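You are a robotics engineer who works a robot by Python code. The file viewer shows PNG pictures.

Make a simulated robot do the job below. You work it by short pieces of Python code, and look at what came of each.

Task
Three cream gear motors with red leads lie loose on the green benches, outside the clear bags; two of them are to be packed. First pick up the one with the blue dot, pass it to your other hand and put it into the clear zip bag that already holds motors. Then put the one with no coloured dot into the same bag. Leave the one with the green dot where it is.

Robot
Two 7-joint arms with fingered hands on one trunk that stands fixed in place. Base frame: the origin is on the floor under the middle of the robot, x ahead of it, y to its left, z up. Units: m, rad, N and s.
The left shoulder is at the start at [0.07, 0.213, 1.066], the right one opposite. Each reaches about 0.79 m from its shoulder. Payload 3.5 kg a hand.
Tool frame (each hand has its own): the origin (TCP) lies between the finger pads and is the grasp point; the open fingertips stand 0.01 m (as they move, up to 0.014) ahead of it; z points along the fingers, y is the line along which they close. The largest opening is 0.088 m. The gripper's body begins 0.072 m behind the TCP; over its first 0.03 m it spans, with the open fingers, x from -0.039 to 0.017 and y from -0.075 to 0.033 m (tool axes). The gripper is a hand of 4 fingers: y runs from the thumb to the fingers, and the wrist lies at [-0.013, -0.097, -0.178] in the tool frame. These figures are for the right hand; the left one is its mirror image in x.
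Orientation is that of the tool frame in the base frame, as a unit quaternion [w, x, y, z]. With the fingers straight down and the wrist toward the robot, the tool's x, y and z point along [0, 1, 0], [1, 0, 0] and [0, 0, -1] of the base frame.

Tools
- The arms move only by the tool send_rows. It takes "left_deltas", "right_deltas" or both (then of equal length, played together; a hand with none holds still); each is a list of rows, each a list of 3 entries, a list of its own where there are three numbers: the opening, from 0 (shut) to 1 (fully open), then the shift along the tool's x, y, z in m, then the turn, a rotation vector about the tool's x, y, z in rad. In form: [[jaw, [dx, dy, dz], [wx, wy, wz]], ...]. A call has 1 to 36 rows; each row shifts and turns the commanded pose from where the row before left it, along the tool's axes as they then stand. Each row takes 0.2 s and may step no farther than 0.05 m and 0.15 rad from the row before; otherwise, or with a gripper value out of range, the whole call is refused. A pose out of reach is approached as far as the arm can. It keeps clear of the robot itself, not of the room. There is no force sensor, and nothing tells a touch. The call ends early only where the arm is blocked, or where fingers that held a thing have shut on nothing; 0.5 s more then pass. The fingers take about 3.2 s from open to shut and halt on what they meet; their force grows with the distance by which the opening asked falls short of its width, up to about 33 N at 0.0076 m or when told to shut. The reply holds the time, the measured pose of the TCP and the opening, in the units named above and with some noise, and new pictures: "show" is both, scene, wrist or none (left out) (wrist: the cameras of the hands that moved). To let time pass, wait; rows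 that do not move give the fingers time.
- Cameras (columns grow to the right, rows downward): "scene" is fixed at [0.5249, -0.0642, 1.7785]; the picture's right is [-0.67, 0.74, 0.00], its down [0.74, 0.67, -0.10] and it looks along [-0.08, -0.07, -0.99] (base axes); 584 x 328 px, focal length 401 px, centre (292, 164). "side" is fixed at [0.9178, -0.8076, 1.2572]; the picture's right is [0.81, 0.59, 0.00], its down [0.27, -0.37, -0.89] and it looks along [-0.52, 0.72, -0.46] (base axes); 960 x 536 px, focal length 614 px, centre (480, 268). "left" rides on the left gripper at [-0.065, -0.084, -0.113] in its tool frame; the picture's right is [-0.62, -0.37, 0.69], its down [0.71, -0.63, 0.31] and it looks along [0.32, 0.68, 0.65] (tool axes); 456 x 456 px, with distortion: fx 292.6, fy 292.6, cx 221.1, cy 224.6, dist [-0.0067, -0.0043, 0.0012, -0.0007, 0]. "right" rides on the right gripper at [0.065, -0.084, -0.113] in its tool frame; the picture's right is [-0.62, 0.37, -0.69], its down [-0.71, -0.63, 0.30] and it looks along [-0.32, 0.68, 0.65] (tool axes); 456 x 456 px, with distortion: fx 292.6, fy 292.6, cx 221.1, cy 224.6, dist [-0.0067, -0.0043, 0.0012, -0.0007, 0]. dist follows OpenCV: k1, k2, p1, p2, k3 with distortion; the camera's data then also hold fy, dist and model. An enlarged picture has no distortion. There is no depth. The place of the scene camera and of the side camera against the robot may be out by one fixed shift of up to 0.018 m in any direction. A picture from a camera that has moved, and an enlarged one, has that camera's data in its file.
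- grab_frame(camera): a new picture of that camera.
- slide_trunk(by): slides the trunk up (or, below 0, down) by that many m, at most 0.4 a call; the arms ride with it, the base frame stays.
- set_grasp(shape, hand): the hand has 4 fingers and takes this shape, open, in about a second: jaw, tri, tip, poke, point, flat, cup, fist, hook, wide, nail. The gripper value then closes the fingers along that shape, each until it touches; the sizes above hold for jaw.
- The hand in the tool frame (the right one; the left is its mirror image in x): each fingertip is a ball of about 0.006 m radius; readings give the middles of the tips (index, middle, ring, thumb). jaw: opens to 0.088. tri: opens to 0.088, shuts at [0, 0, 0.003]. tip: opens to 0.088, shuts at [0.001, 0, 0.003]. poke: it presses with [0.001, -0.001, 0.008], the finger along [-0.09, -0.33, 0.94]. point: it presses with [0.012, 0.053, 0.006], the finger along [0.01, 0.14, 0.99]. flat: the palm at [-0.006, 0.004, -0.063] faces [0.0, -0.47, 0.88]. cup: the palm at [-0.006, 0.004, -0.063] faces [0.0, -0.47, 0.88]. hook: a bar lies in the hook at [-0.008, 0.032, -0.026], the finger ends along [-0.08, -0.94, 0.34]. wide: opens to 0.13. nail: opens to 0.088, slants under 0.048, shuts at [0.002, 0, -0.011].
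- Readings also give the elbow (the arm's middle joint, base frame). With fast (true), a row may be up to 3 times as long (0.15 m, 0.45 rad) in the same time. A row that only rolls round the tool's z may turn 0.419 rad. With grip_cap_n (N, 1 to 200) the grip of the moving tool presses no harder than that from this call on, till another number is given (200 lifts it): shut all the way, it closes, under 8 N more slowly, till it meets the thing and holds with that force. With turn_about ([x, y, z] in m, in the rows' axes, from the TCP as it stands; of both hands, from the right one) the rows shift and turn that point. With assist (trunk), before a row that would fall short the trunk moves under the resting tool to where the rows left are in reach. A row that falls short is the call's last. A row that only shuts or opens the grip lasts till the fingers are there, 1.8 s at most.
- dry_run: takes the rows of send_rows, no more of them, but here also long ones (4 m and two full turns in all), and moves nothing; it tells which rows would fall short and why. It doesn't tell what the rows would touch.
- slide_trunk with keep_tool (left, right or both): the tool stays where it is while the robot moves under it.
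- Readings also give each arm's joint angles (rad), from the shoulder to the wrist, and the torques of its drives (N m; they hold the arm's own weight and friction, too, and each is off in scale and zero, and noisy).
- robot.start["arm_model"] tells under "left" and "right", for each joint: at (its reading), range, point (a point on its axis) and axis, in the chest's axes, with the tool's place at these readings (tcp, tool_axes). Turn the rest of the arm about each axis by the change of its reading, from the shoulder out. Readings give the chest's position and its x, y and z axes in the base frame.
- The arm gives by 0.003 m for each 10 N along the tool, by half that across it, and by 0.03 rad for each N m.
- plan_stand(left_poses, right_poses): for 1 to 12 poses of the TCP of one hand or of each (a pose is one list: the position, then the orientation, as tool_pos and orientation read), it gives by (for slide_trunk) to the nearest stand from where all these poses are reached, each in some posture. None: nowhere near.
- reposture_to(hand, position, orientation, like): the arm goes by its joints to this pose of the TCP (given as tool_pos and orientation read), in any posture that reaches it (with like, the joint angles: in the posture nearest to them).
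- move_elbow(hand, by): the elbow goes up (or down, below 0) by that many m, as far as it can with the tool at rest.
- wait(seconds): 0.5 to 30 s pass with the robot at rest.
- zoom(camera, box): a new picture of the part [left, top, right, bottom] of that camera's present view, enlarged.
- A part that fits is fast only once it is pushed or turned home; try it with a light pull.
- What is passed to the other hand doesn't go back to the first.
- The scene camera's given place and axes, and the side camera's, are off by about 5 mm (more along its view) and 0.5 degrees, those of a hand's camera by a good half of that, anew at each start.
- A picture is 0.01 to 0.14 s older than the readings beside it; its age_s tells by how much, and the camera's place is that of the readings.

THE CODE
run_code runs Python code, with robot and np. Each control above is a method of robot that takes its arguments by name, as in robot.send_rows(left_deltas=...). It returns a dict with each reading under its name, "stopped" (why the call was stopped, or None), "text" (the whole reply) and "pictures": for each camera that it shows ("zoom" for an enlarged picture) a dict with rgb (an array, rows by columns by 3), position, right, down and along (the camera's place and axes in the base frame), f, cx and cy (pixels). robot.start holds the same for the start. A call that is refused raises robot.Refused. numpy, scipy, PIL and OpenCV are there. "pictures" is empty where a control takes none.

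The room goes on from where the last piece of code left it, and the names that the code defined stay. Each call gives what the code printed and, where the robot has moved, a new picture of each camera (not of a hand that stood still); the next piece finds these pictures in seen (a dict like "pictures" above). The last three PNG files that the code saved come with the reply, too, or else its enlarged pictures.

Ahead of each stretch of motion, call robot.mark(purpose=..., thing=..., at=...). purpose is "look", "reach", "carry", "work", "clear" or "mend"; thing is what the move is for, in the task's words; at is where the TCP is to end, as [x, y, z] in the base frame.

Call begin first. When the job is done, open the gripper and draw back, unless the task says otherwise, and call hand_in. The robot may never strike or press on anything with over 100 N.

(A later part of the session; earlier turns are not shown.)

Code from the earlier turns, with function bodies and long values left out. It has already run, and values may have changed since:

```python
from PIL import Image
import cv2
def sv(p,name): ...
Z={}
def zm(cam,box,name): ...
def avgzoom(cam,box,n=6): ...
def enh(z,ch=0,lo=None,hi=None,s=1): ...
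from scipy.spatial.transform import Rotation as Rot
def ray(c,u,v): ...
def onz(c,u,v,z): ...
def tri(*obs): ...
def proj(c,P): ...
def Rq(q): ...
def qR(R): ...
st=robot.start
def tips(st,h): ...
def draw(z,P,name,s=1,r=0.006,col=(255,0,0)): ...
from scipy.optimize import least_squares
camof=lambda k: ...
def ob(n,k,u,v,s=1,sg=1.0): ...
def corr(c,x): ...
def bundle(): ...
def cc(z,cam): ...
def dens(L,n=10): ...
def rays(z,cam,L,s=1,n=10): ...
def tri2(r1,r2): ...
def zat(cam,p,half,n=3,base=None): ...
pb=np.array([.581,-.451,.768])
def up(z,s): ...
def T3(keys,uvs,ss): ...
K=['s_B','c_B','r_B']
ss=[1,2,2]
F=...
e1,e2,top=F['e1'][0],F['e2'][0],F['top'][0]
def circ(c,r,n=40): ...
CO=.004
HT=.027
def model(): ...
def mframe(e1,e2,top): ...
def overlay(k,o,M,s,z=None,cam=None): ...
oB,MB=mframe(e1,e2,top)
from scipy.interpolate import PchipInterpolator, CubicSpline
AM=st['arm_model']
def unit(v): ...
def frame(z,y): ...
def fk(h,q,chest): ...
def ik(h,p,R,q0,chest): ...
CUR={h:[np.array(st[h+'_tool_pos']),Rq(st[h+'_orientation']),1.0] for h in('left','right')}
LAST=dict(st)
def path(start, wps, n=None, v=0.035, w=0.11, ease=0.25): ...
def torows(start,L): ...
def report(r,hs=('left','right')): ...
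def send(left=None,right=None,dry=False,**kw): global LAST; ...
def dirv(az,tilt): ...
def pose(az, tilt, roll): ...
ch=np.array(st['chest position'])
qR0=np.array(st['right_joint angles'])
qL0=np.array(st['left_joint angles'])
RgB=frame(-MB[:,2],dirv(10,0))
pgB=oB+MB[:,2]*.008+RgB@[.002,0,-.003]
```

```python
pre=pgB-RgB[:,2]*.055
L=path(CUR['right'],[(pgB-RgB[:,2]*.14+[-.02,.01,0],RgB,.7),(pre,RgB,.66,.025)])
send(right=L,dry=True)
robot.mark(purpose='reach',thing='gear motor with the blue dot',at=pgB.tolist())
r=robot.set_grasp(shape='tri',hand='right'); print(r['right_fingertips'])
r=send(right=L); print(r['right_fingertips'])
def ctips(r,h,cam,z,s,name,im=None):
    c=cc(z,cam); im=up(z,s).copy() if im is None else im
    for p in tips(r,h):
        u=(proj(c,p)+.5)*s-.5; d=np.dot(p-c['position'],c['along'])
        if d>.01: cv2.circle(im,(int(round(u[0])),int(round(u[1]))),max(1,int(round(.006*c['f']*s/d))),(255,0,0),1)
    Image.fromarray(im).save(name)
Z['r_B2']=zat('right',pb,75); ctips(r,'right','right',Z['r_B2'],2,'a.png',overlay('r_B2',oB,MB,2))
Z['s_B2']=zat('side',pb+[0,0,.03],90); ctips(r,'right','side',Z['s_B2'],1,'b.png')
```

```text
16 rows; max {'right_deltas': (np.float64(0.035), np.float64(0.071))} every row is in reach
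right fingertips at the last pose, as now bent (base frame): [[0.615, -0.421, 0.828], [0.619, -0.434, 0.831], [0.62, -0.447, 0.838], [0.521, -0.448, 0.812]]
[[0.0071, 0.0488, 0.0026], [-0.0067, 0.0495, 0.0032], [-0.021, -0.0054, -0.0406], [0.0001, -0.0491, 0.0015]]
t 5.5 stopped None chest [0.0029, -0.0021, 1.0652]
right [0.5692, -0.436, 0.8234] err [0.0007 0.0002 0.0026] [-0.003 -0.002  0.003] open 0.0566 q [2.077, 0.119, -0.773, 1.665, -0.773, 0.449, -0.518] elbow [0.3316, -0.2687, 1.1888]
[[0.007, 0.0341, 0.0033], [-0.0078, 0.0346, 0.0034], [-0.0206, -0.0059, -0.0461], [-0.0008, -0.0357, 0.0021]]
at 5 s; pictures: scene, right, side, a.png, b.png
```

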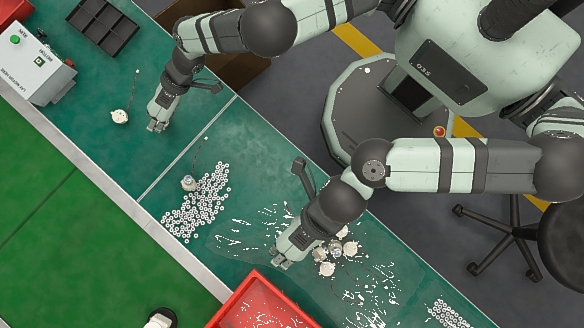

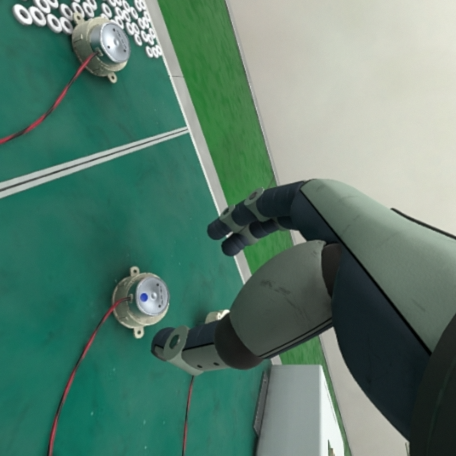

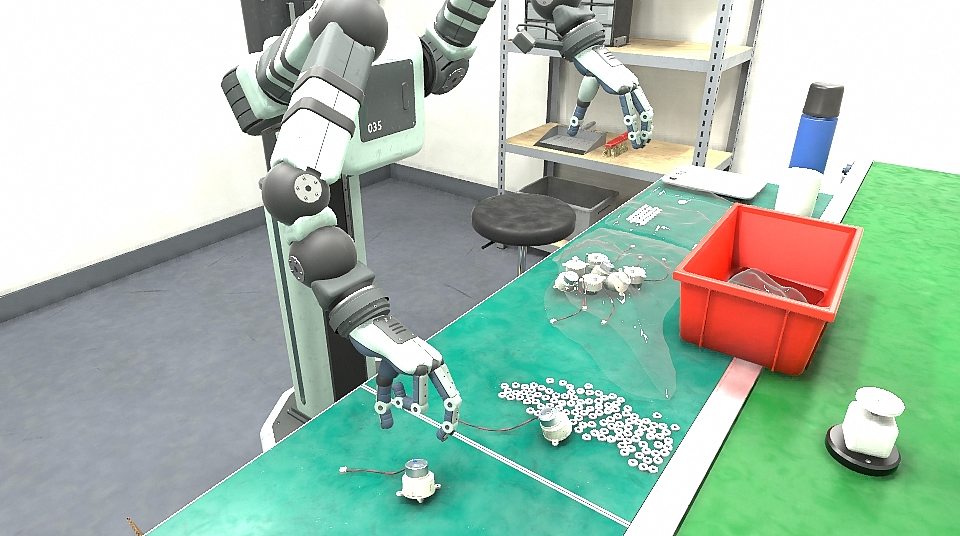

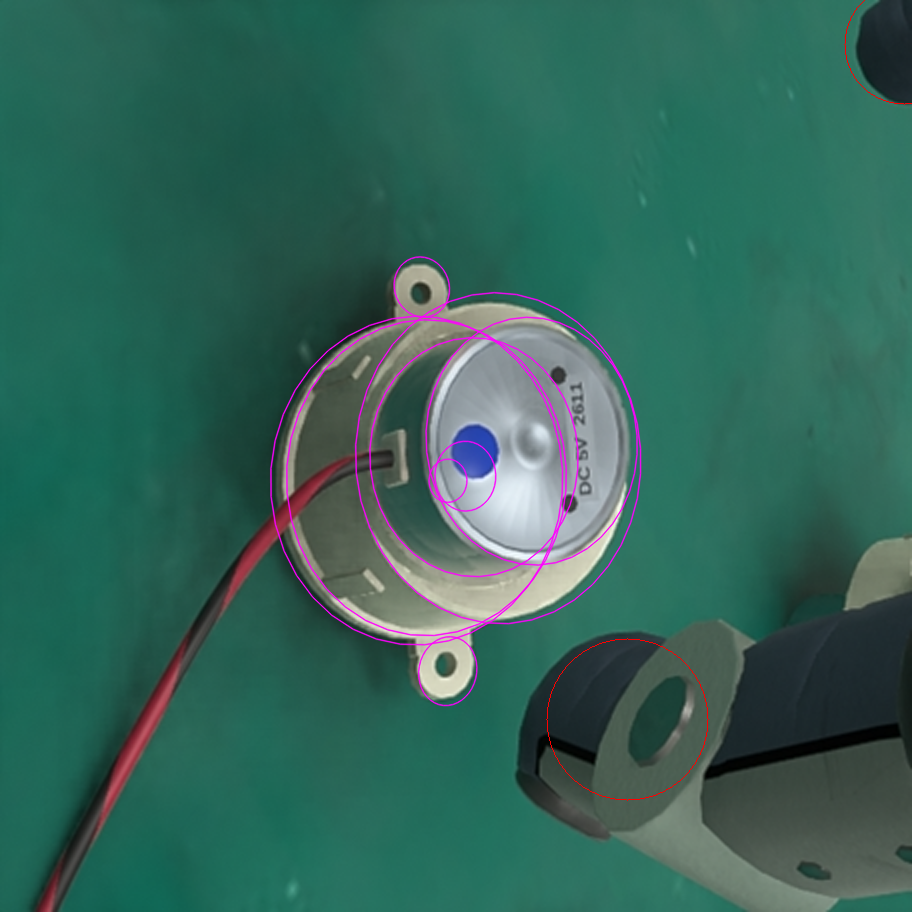

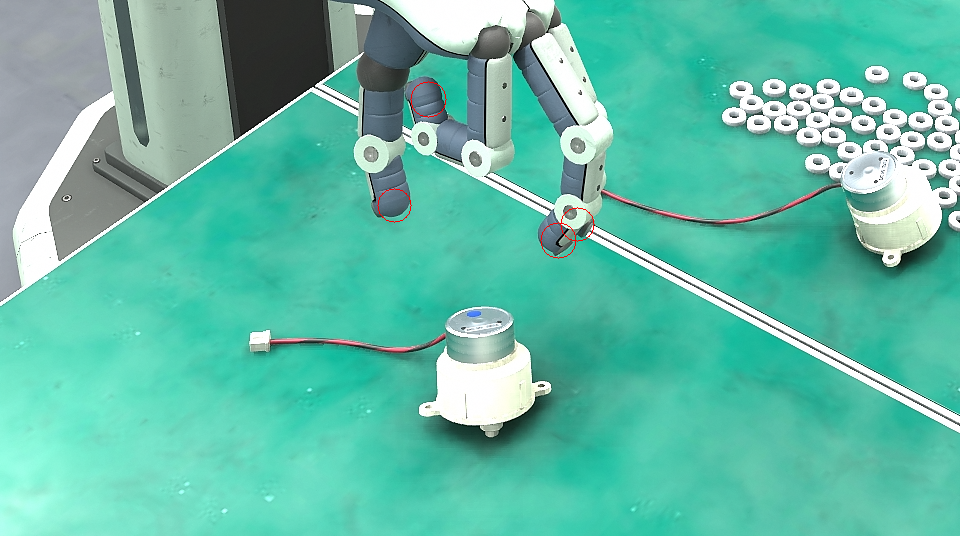

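```python
def sync(h,r=None):
    r=r or LAST; CUR[h][0]=np.array(r[h+'_tool_pos']); CUR[h][1]=Rq(r[h+'_orientation'])
pp=np.array([.655,-.291,.768])
Z['r_P2']=zat('right',pp,42); Z['s_P']=zat('side',pp,40); Z['c_P']=zat('scene',pp,26)
sync('right')
pgB=oB+MB[:,2]*.008+RgB@[.0005,0.0003,-.003]
L=path(CUR['right'],[(pgB,RgB,.58)],v=.014)
r=send(right=L)
r=send(right=[[pgB,RgB,0.0]],grip_cap_n=12); print(r['right_fingertips'])
Z['r_B3']=zat('right',pb,90); ctips(r,'right','right',Z['r_B3'],2,'a.png',overlay('r_B3',oB,MB,2))
Z['s_B3']=zat('side',pb+[0,0,.01],60); ctips(r,'right','side',Z['s_B3'],1,'b.png')
```

```text
t 7.0 stopped None chest [0.003, -0.0022, 1.0652]
right [0.582, -0.4527, 0.7688] err [-0.0002 -0.001  -0.001 ] [-0.003  0.001  0.003] open 0.0497 q [1.916, 0.202, -0.705, 1.497, -0.717, 0.483, -0.485] elbow [0.3457, -0.2872, 1.1415]
t 8.9 stopped None chest [0.003, -0.0022, 1.0652]
right [0.5819, -0.4527, 0.7688] err [-0.0003 -0.001  -0.001 ] [-0.003  0.001  0.003] open 0.0278 q [1.916, 0.202, -0.705, 1.497, -0.717, 0.483, -0.485] elbow [0.3457, -0.2872, 1.1415]
[[0.0066, 0.018, 0.0036], [-0.0079, 0.0186, 0.0032], [-0.0217, -0.0062, -0.0498], [0.0015, -0.0217, 0.0019]]
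at 9 s; pictures: scene, right, side, a.png, b.png
```

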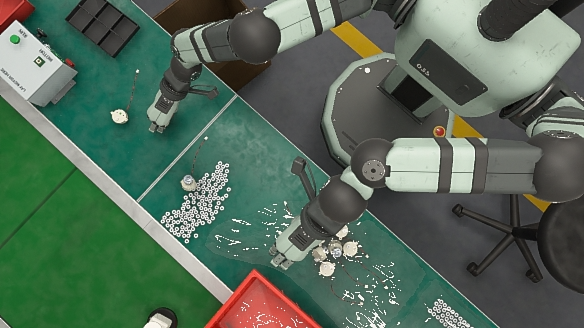

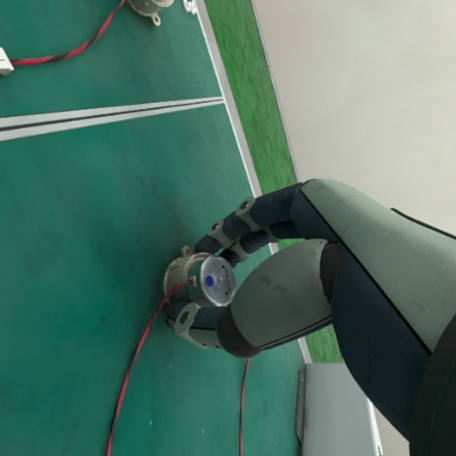

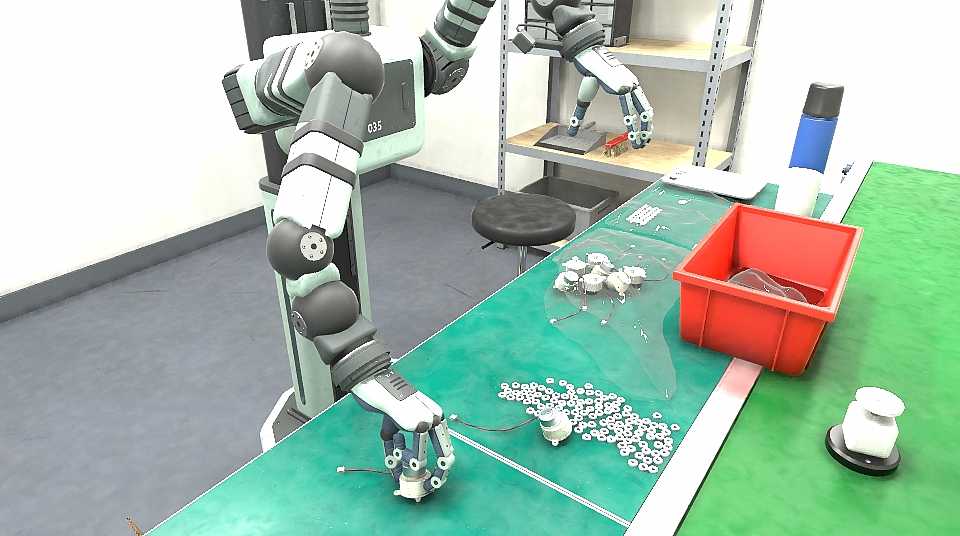

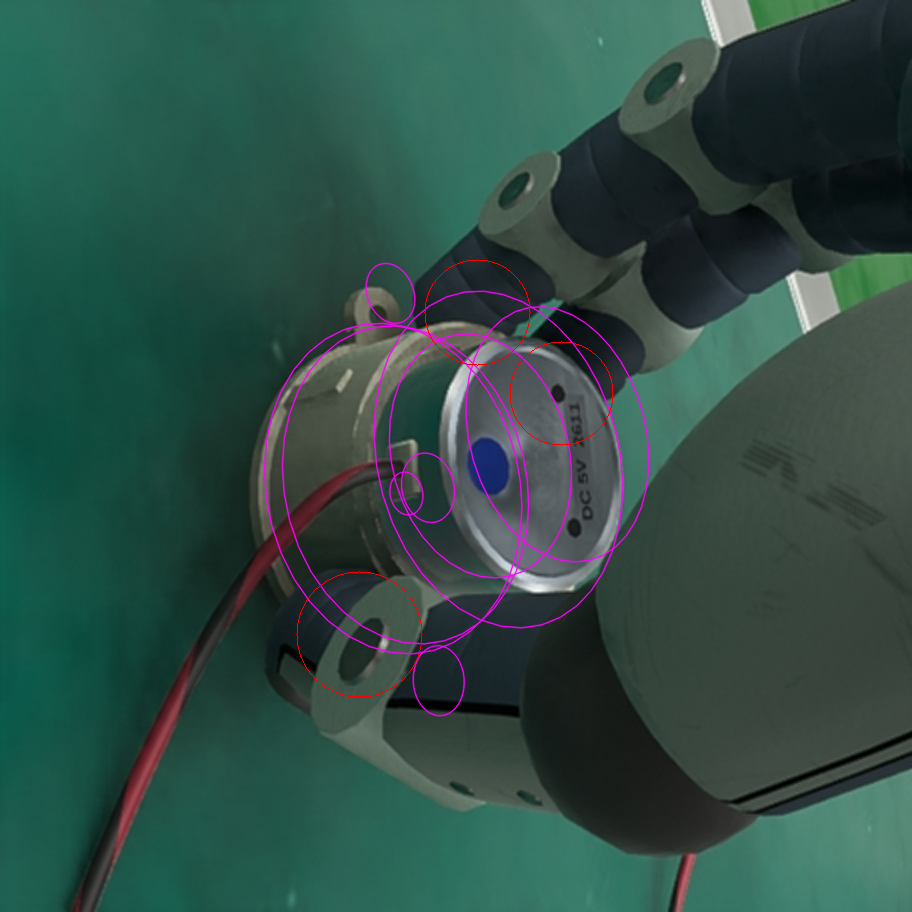

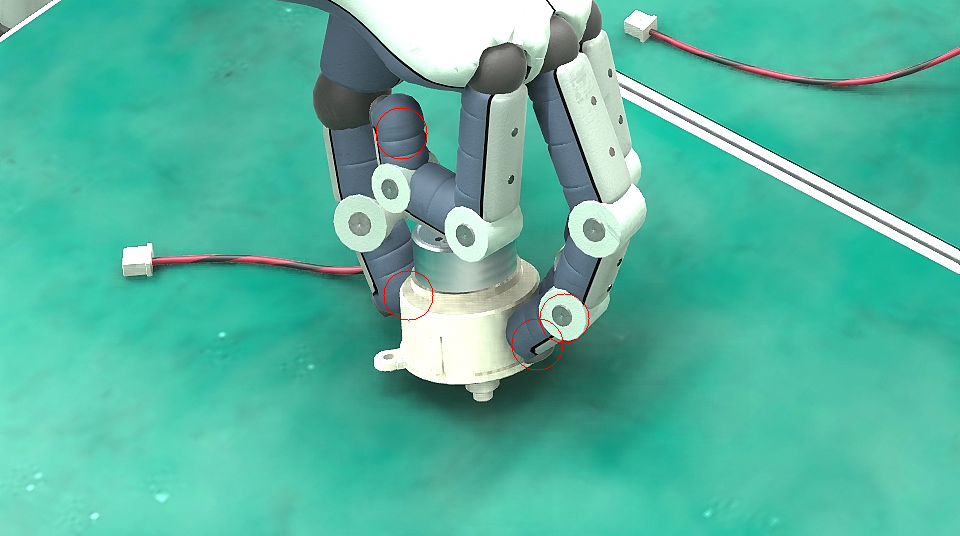

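```python
H=np.array([.52,-.13,1.0])
robot.mark(purpose='carry',thing='gear motor with the blue dot',at=H.tolist())
from scipy.spatial.transform import Slerp
def sl(A,B,t): return Slerp([0,1],Rot.from_matrix([A,B]))(t).as_matrix()
RH=pose(90,0,80)
L=path(CUR['right'],[(pgB+[-.004,.003,.035],RgB,0,.018),(np.array([.555,-.41,.90]),sl(RgB,RH,.15),0,.03)])
r=send(right=L); print(r['right_fingertips'])
Z['s_B4']=zat('side',CUR['right'][0]+[0,0,-.03],110); sv(Z['s_B4'],'a.png')
```

```text
t 10.9 stopped None chest [0.0027, -0.0024, 1.0648]
right [0.5547, -0.4104, 0.8998] err [-0.0003 -0.0004 -0.0002] [ 0.    -0.    -0.007] open 0.0273 q [2.281, 0.183, -0.848, 1.665, -1.011, 0.166, -0.431] elbow [0.2993, -0.2854, 1.2353]
[[0.0078, 0.0182, 0.0025], [-0.0079, 0.0186, 0.0032], [-0.0208, -0.0043, -0.0555], [-0.0003, -0.0222, 0.0019]]
at 11 s; pictures: scene, right, side, a.png
```

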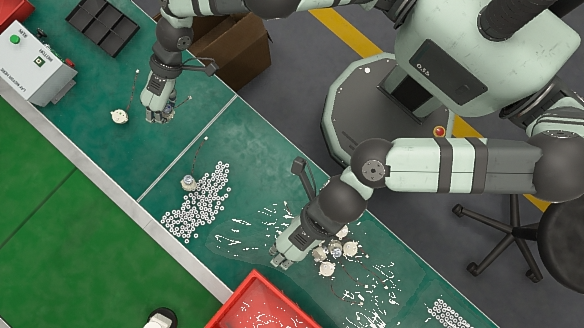

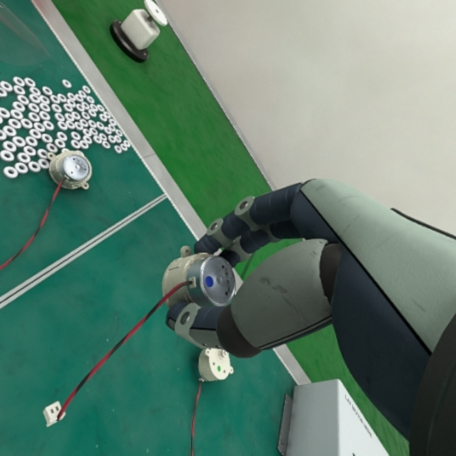

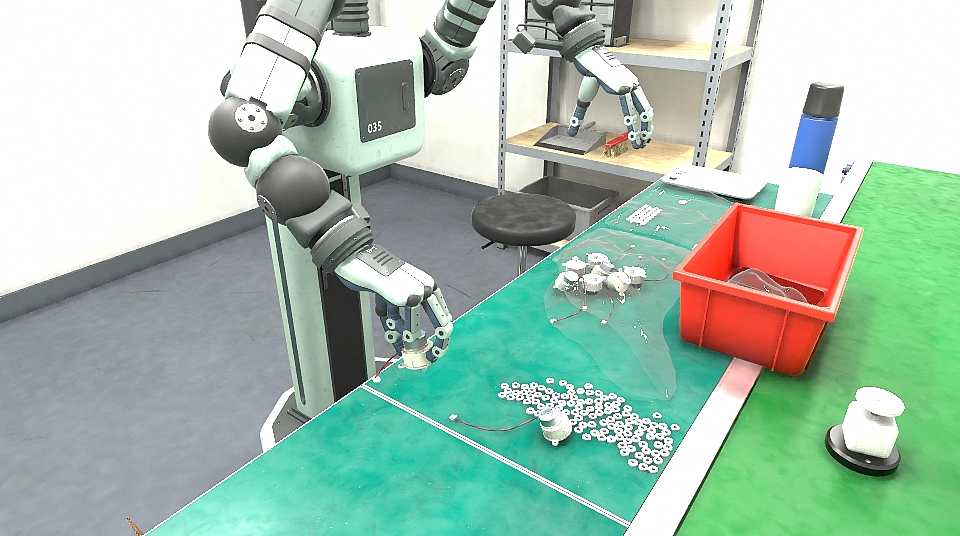

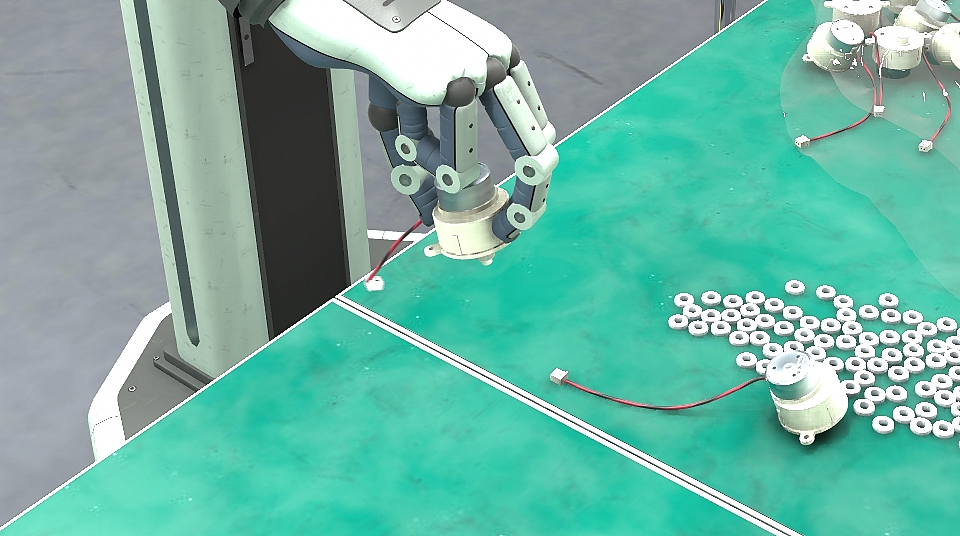

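```python
RH=pose(90,0,110); RLH=pose(-90,0,-20)
print(RH.round(2),RLH.round(2))
LR=path(CUR['right'],[(np.array([.53,-.29,.97]),sl(CUR['right'][1],RH,.55),0),(H,RH,0)],n=20)
preL=H+[0,.065,0]
LL=path(CUR['left'],[(np.array([.545,-.02,1.015]),sl(CUR['left'][1],RLH,.6),.8),(preL,RLH,.68)],n=20)
send(left=LL,right=LR,dry=True)
```

```text
[[ 0.34  0.94  0.  ]
 [-0.   -0.    1.  ]
 [ 0.94 -0.34 -0.  ]] [[ 0.94  0.34  0.  ]
 [ 0.    0.   -1.  ]
 [-0.34  0.94  0.  ]]
20 rows; max {'left_deltas': (np.float64(0.01), np.float64(0.129)), 'right_deltas': (np.float64(0.025), np.float64(0.115))} every row is in reach
left fingertips at the last pose, as now bent (base frame): [[0.531, -0.066, 1.048], [0.544, -0.067, 1.045], [0.557, -0.064, 1.04], [0.502, -0.065, 0.954]]
right fingertips at the last pose, as now bent (base frame): [[0.54, -0.128, 1.001], [0.535, -0.127, 0.985], [0.509, -0.186, 0.981], [0.5, -0.128, 1.007]]
at 14 s; pictures: scene, side
```

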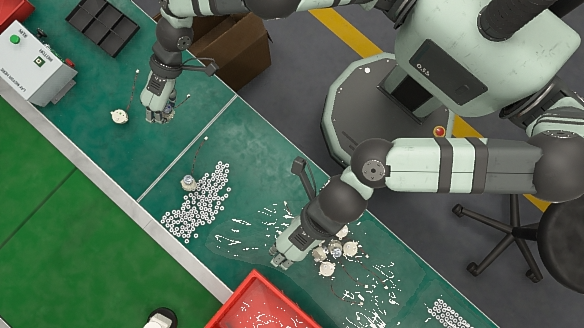

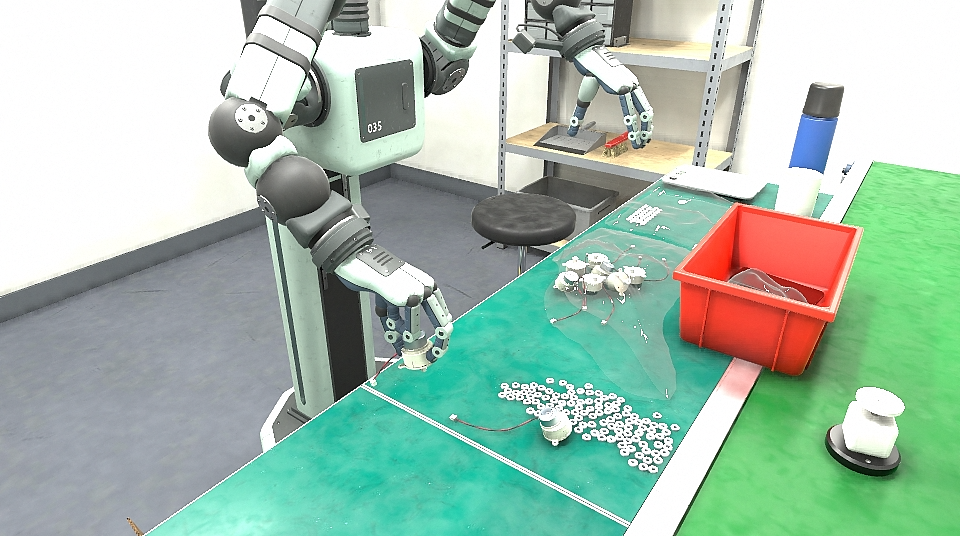

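```python
robot.mark(purpose='carry',thing='gear motor with the blue dot, to the other hand',at=H.tolist())
r=robot.set_grasp(shape='tri',hand='left')
r=send(left=LL,right=LR); print(r['right_fingertips'],r['left_fingertips'])
Z['l_H']=zat('left',H,75);Z['c_H']=zat('scene',H,40);Z['r_H']=zat('right',H,90);Z['s_H']=zat('side',H,60)
ctips(r,'right','left',Z['l_H'],2,'a.png');ctips(r,'right','scene',Z['c_H'],2,'b.png');ctips(r,'left','right',Z['r_H'],2,'c.png')
```

```text
t 19.8 stopped None chest [0.0051, -0.0006, 1.0646]
left [0.5191, -0.064, 1.0017] err [-0.0009  0.001   0.0017] [0.003 0.001 0.002] open 0.0625 q [1.391, 0.386, 1.016, 1.351, -1.257, -0.283, -0.995] elbow [0.3462, 0.3012, 1.0016]
right [0.52, -0.1314, 0.9993] err [ 0.     -0.0014 -0.0007] [-0.     0.003 -0.   ] open 0.0283 q [2.367, 0.461, -0.204, 1.927, -1.168, 0.005, 0.634] elbow [0.2744, -0.351, 1.2332]
[[0.0078, 0.0182, 0.0025], [-0.0079, 0.0186, 0.0032], [-0.0208, -0.0043, -0.0555], [0.0012, -0.02, 0.0018]] [[-0.0067, 0.036, 0.0038], [0.0072, 0.0361, 0.0026], [0.0212, -0.0058, -0.0459], [-0.0001, -0.037, 0.0023]]
at 20 s; pictures: scene, right, left, side, a.png, b.png, c.png
```

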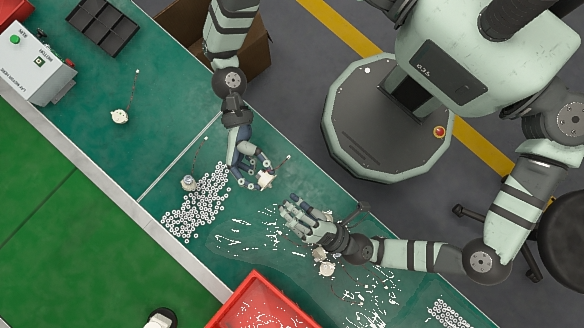

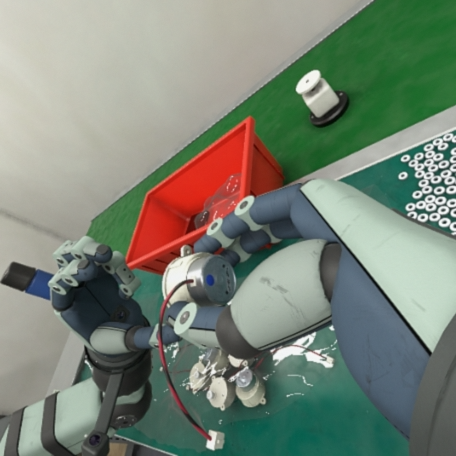

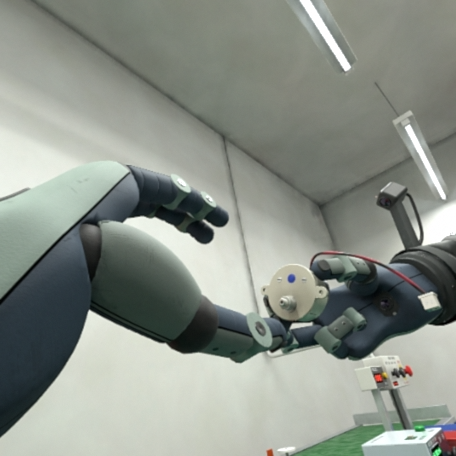

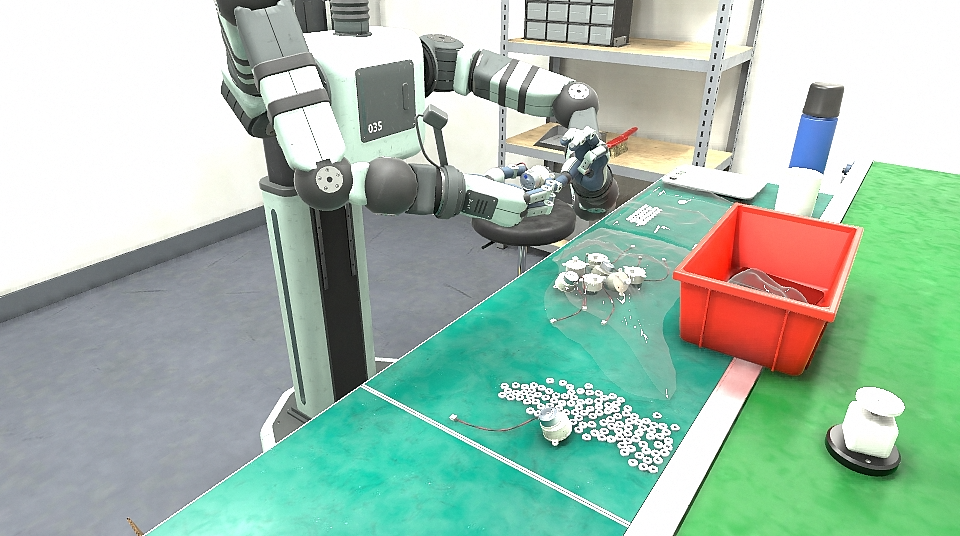

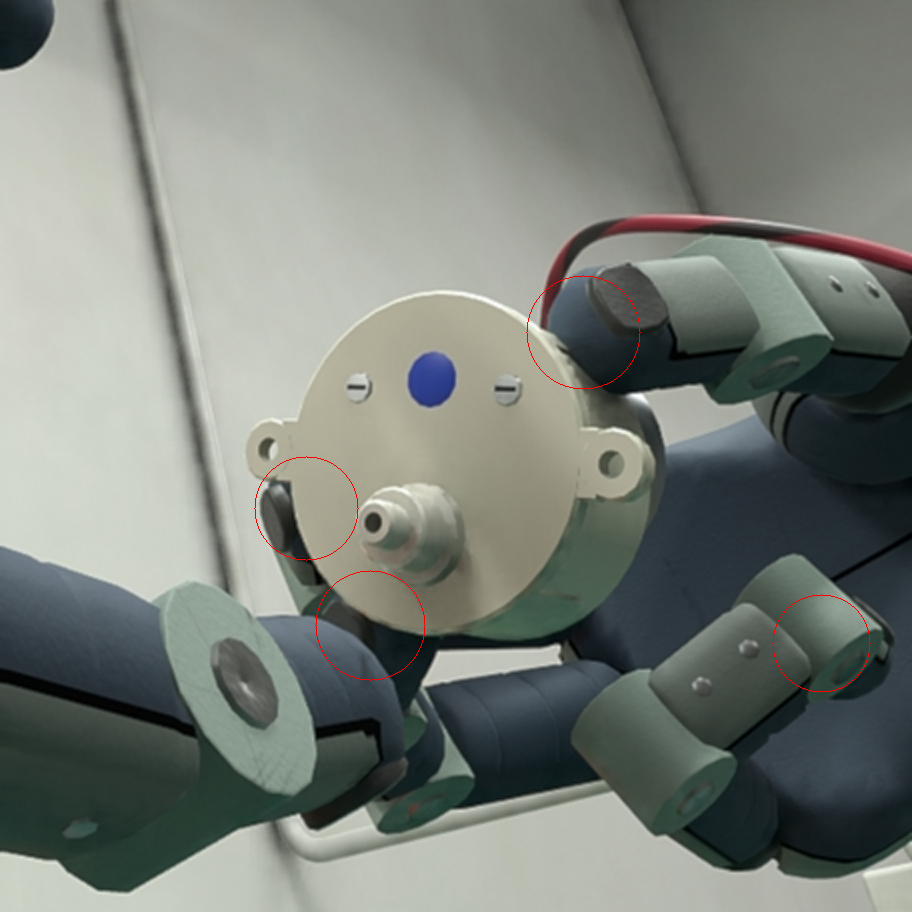

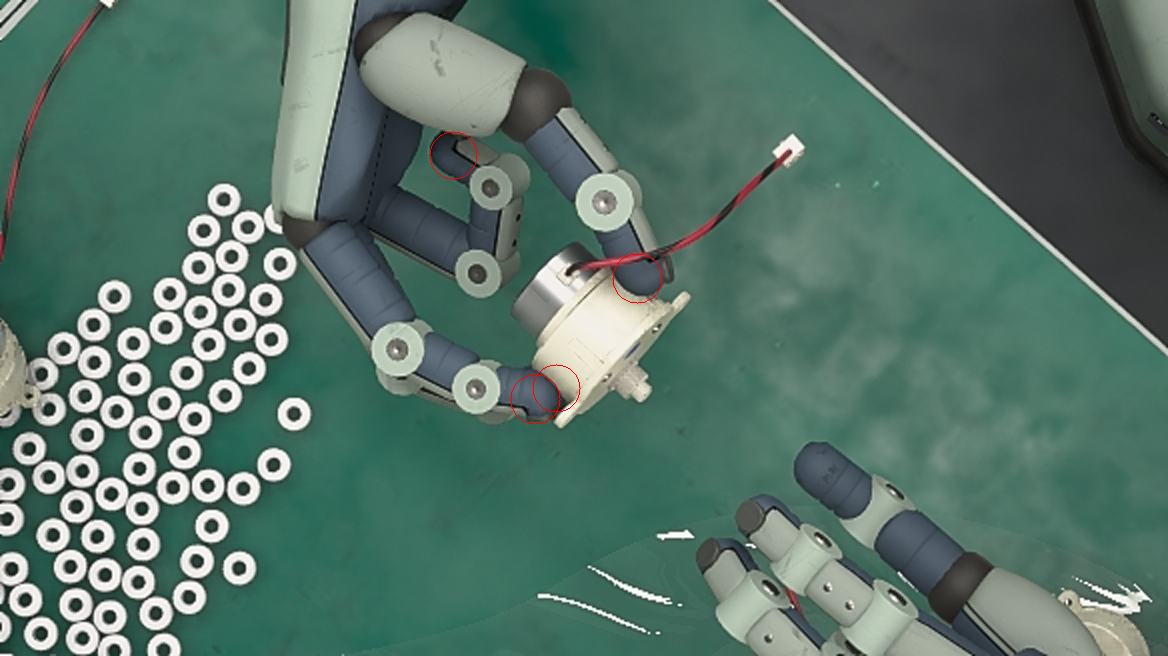

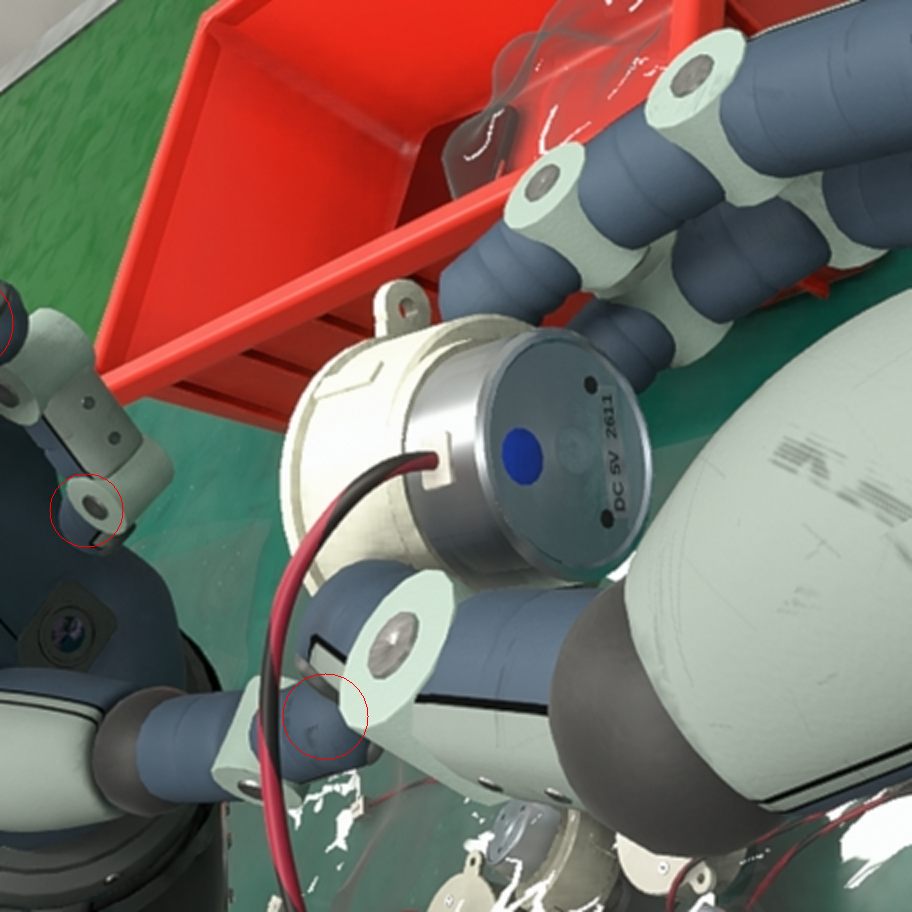

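```python
MF={n:MB.T@(F[n][0]-oB) for n in F}
MF['e1f']=MF['e1']+[0,0,-.002];MF['e2f']=MF['e2']+[0,0,-.002];MF['shaft']=np.array([0,-.008,-.0105])
print({k:v.round(4) for k,v in MF.items()})
def fitm(obs,o0,M0):
    def r(x):
        M=Rot.from_rotvec(x[3:]).as_matrix()@M0
        return np.concatenate([(proj(cc(Z[k],camof(k)),o0+x[:3]+M@MF[n])+.5)*s-.5-[u,v] for k,s,n,u,v in obs])
    s=least_squares(r,np.zeros(6),x_scale=[.001]*3+[.05]*3); print(s.fun.round(1))
    return o0+s.x[:3],Rot.from_rotvec(s.x[3:]).as_matrix()@M0
o0=H+RH@RgB.T@(oB-pgB);M0=RH@RgB.T@MB
oH,MH=fitm([('r_H',2,'e2',406,307),('r_H',2,'h1',607,519),('r_H',2,'h2',590,385),('r_H',2,'dot',522,456),('l_H',2,'e2f',268,449),('l_H',2,'e1f',613,465),('l_H',2,'shaft',373,523),('c_H',2,'shaft',645,394)],o0,M0)
print(oH,MH.round(3)); print('in left',RLH.T@MH)
for k,n in zip(['l_H','c_H','r_H'],'abc'): Image.fromarray(overlay(k,oH,MH,2)).save(n+'.png')
print('right tips in motor',((tips(LAST,'right')-oH)@MH).round(4))
```

```text
{'e1': array([-0.0204,  0.    , -0.    ]), 'e2': array([ 0.0204,  0.    , -0.    ]), 'h1': array([-0.0066,  0.0001,  0.0265]), 'h2': array([0.0064, 0.0001, 0.0265]), 'dot': array([-0.0006,  0.0104,  0.0265]), 'top': array([-0.0001,  0.0039,  0.0265]), 'e1f': array([-0.0204,  0.    , -0.002 ]), 'e2f': array([ 0.0204,  0.    , -0.002 ]), 'shaft': array([ 0.    , -0.008 , -0.0105])}
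[-0.8  2.5  0.1 -0.5 -0.2 -0.6  0.6  0.6  0.5  0.5 -3.  -0.2  1.2 -0.1
 -2.1 -1.7]
[ 0.51829964 -0.12194697  0.99770459] [[ 0.932 -0.362 -0.003]
 [-0.011 -0.021 -1.   ]
 [ 0.362  0.932 -0.023]]
in left [[ 0.75238158 -0.65870587  0.00534173]
 [ 0.6586373   0.7521196  -0.0226498 ]
 [ 0.01090193  0.02055955  0.99972919]]
right tips in motor [[ 0.0211 -0.0052  0.0068]
 [ 0.011  -0.0172  0.0065]
 [-0.0141 -0.0106  0.0653]
 [-0.012   0.0151  0.0075]]
at 20 s; pictures: a.png, b.png, c.png
```

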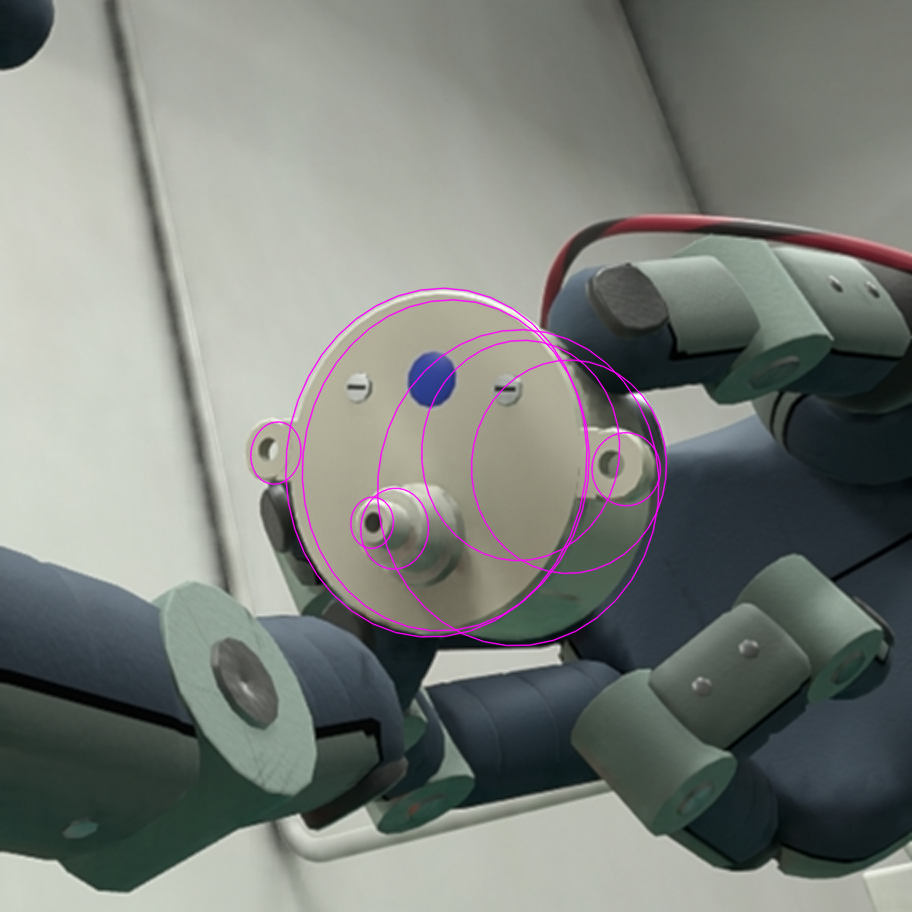

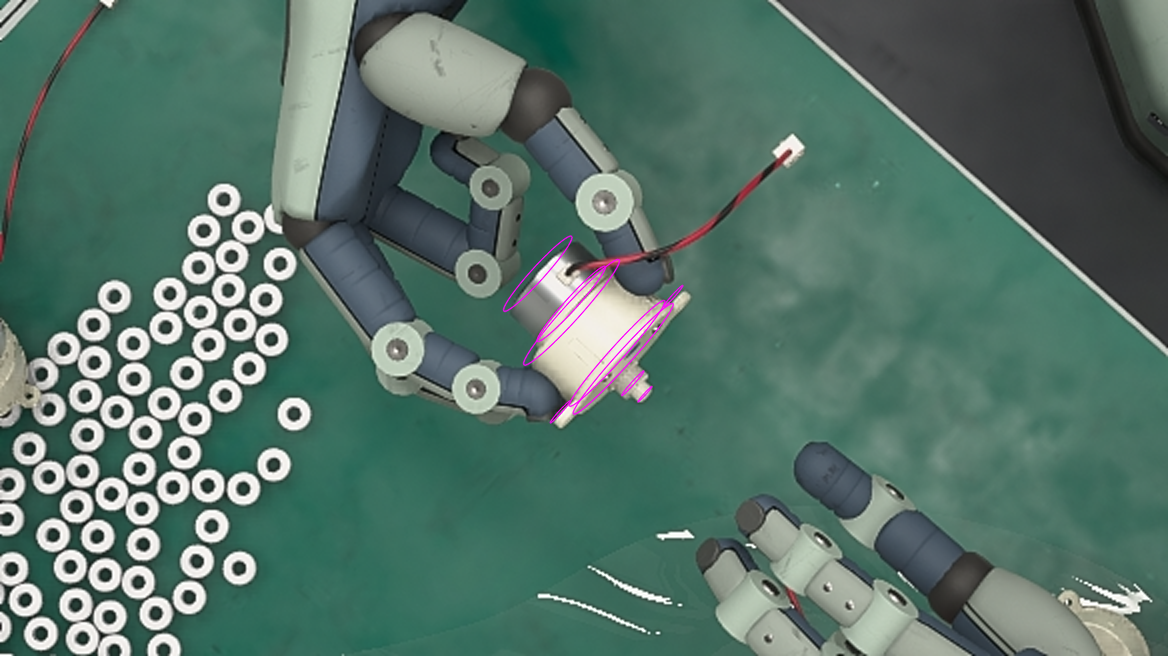

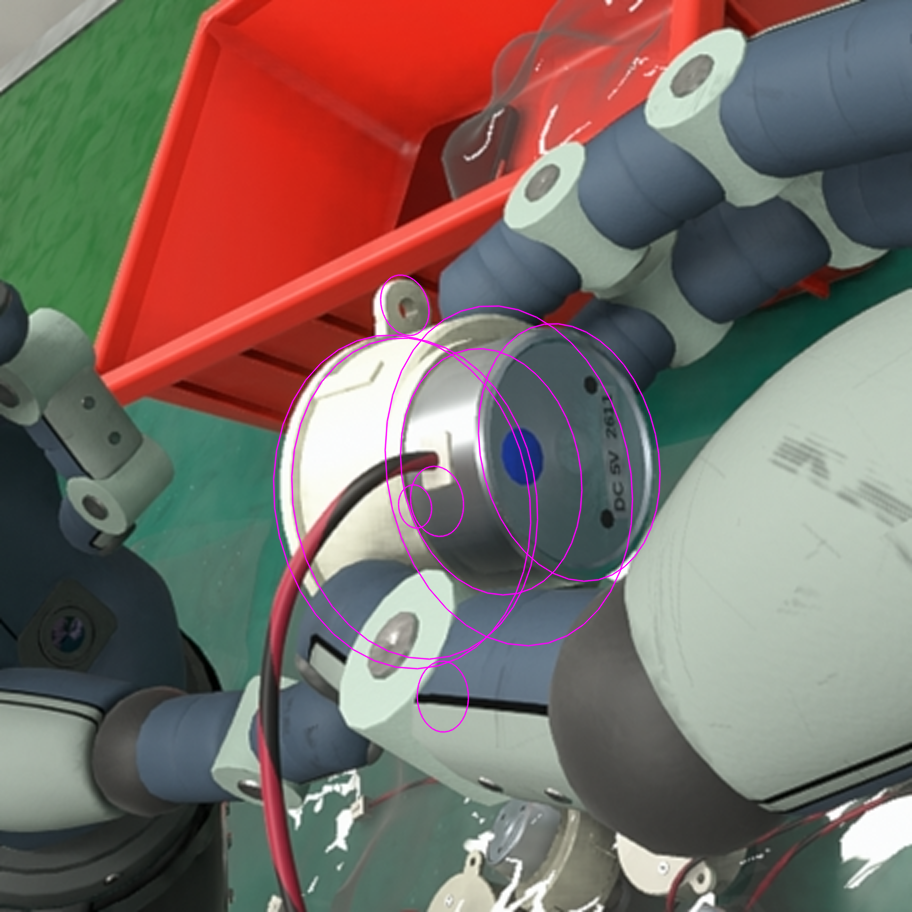

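```python
a=np.radians(55); RL=frame(MH[:,2],MH@[np.cos(a),np.sin(a),0]); pL=oH+MH[:,2]*.005+RL@[0,.0007,0]
sync('left');sync('right')
robot.mark(purpose='reach',thing='gear motor with the blue dot, in the right hand',at=pL.tolist())
L=path(CUR['left'],[(pL-RL[:,2]*.025,RL,.62),(pL,RL,.56)],v=.014)
r=send(left=L)
print('left tips in motor',((tips(LAST,'left')-oH)@MH).round(4))
Z['c_H2']=zat('scene',H,30);Z['r_H2']=zat('right',H,90)
ctips(r,'left','scene',Z['c_H2'],2,'b.png');ctips(r,'left','right',Z['r_H2'],2,'c.png')
```

```text
t 22.2 stopped None chest [0.0052, -0.001, 1.0646]
left [0.5171, -0.1271, 0.9972] err [-0.0014 -0.0001 -0.0011] [-0.004 -0.001 -0.001] open 0.049 q [1.33, 0.204, 1.1, 1.169, -1.203, -0.332, -1.073] elbow [0.3517, 0.2486, 0.9841]
left tips in motor [[ 0.0093  0.0277  0.0079]
 [ 0.0221  0.0211  0.008 ]
 [ 0.0128 -0.017  -0.0407]
 [-0.0192 -0.0254  0.0083]]
at 22 s; pictures: scene, left, side, b.png, c.png
```

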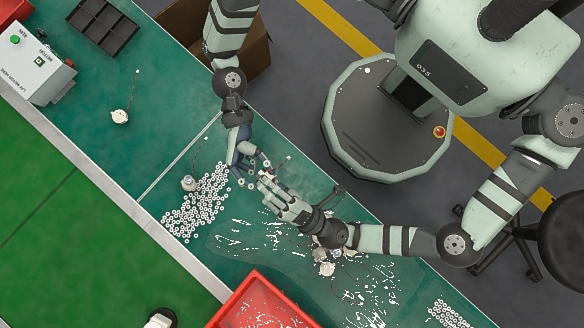

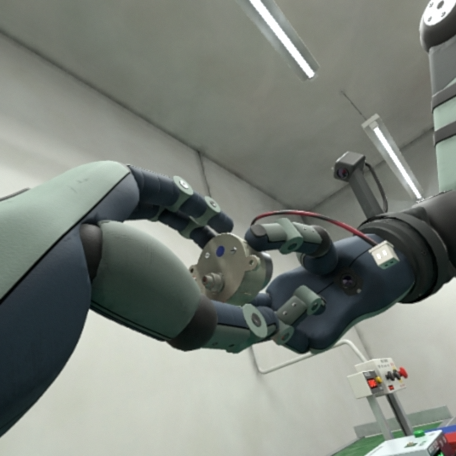

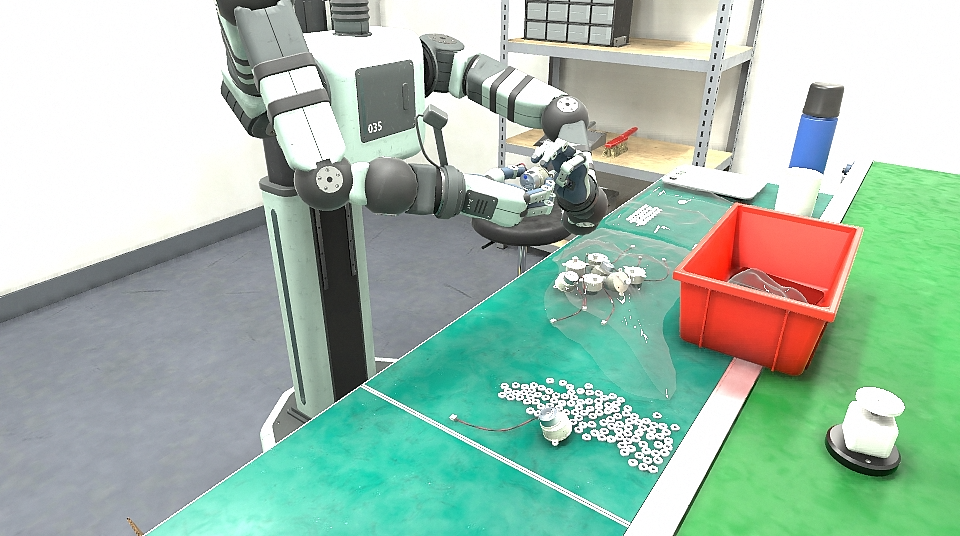

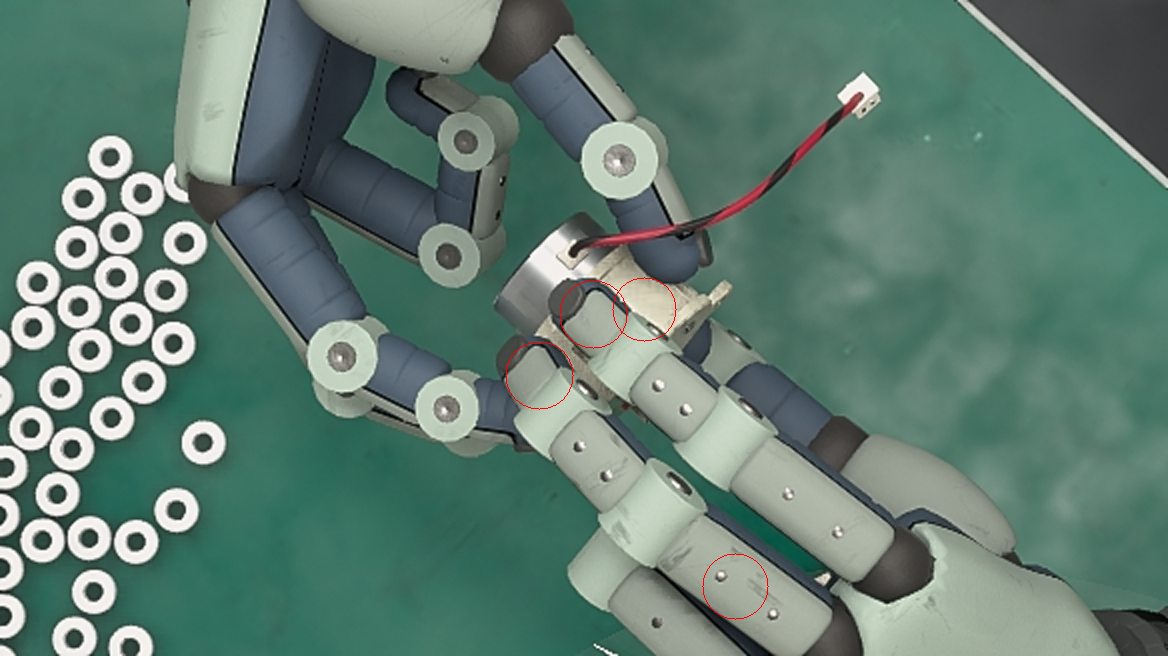

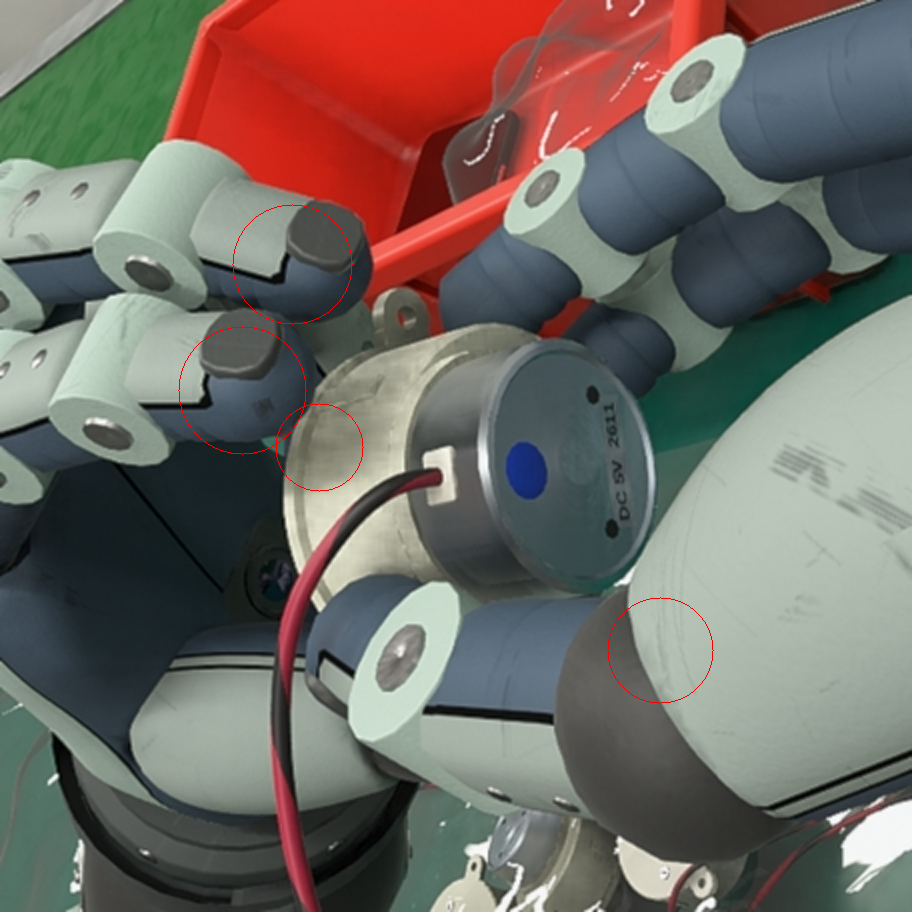

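```python
r=send(left=[[pL,RL,0.0]],grip_cap_n=12); print(r['left_fingertips'],r['right_fingertips'],r['right_opening'])
print('left tips in motor',((tips(LAST,'left')-oH)@MH).round(4))
Z['c_H2']=zat('scene',H,30);Z['r_H2']=zat('right',H,90);Z['l_H2']=zat('left',H,90)
ctips(r,'left','left',Z['l_H2'],2,'a.png');ctips(r,'left','scene',Z['c_H2'],2,'b.png');ctips(r,'left','right',Z['r_H2'],2,'c.png')
```

```text
t 23.9 stopped None chest [0.0052, -0.001, 1.0646]
left [0.5171, -0.1269, 0.9972] err [-0.0014  0.0001 -0.0011] [-0.002 -0.001 -0.001] open 0.0261 q [1.332, 0.206, 1.1, 1.171, -1.203, -0.332, -1.073] elbow [0.3517, 0.2486, 0.9841]
[[-0.0079, 0.0179, 0.0044], [0.007, 0.0194, 0.0029], [0.0206, -0.0055, -0.0495], [0.0007, -0.0206, 0.0026]] [[0.0078, 0.0182, 0.0025], [-0.0079, 0.0186, 0.0032], [-0.0208, -0.0043, -0.0555], [0.0008, -0.0213, 0.0021]] 0.0278
left tips in motor [[ 0.0025  0.0193  0.0093]
 [ 0.0156  0.012   0.0078]
 [ 0.0125 -0.0164 -0.0445]
 [-0.0125 -0.0172  0.0076]]
at 24 s; pictures: scene, left, side, a.png, b.png, c.png
```

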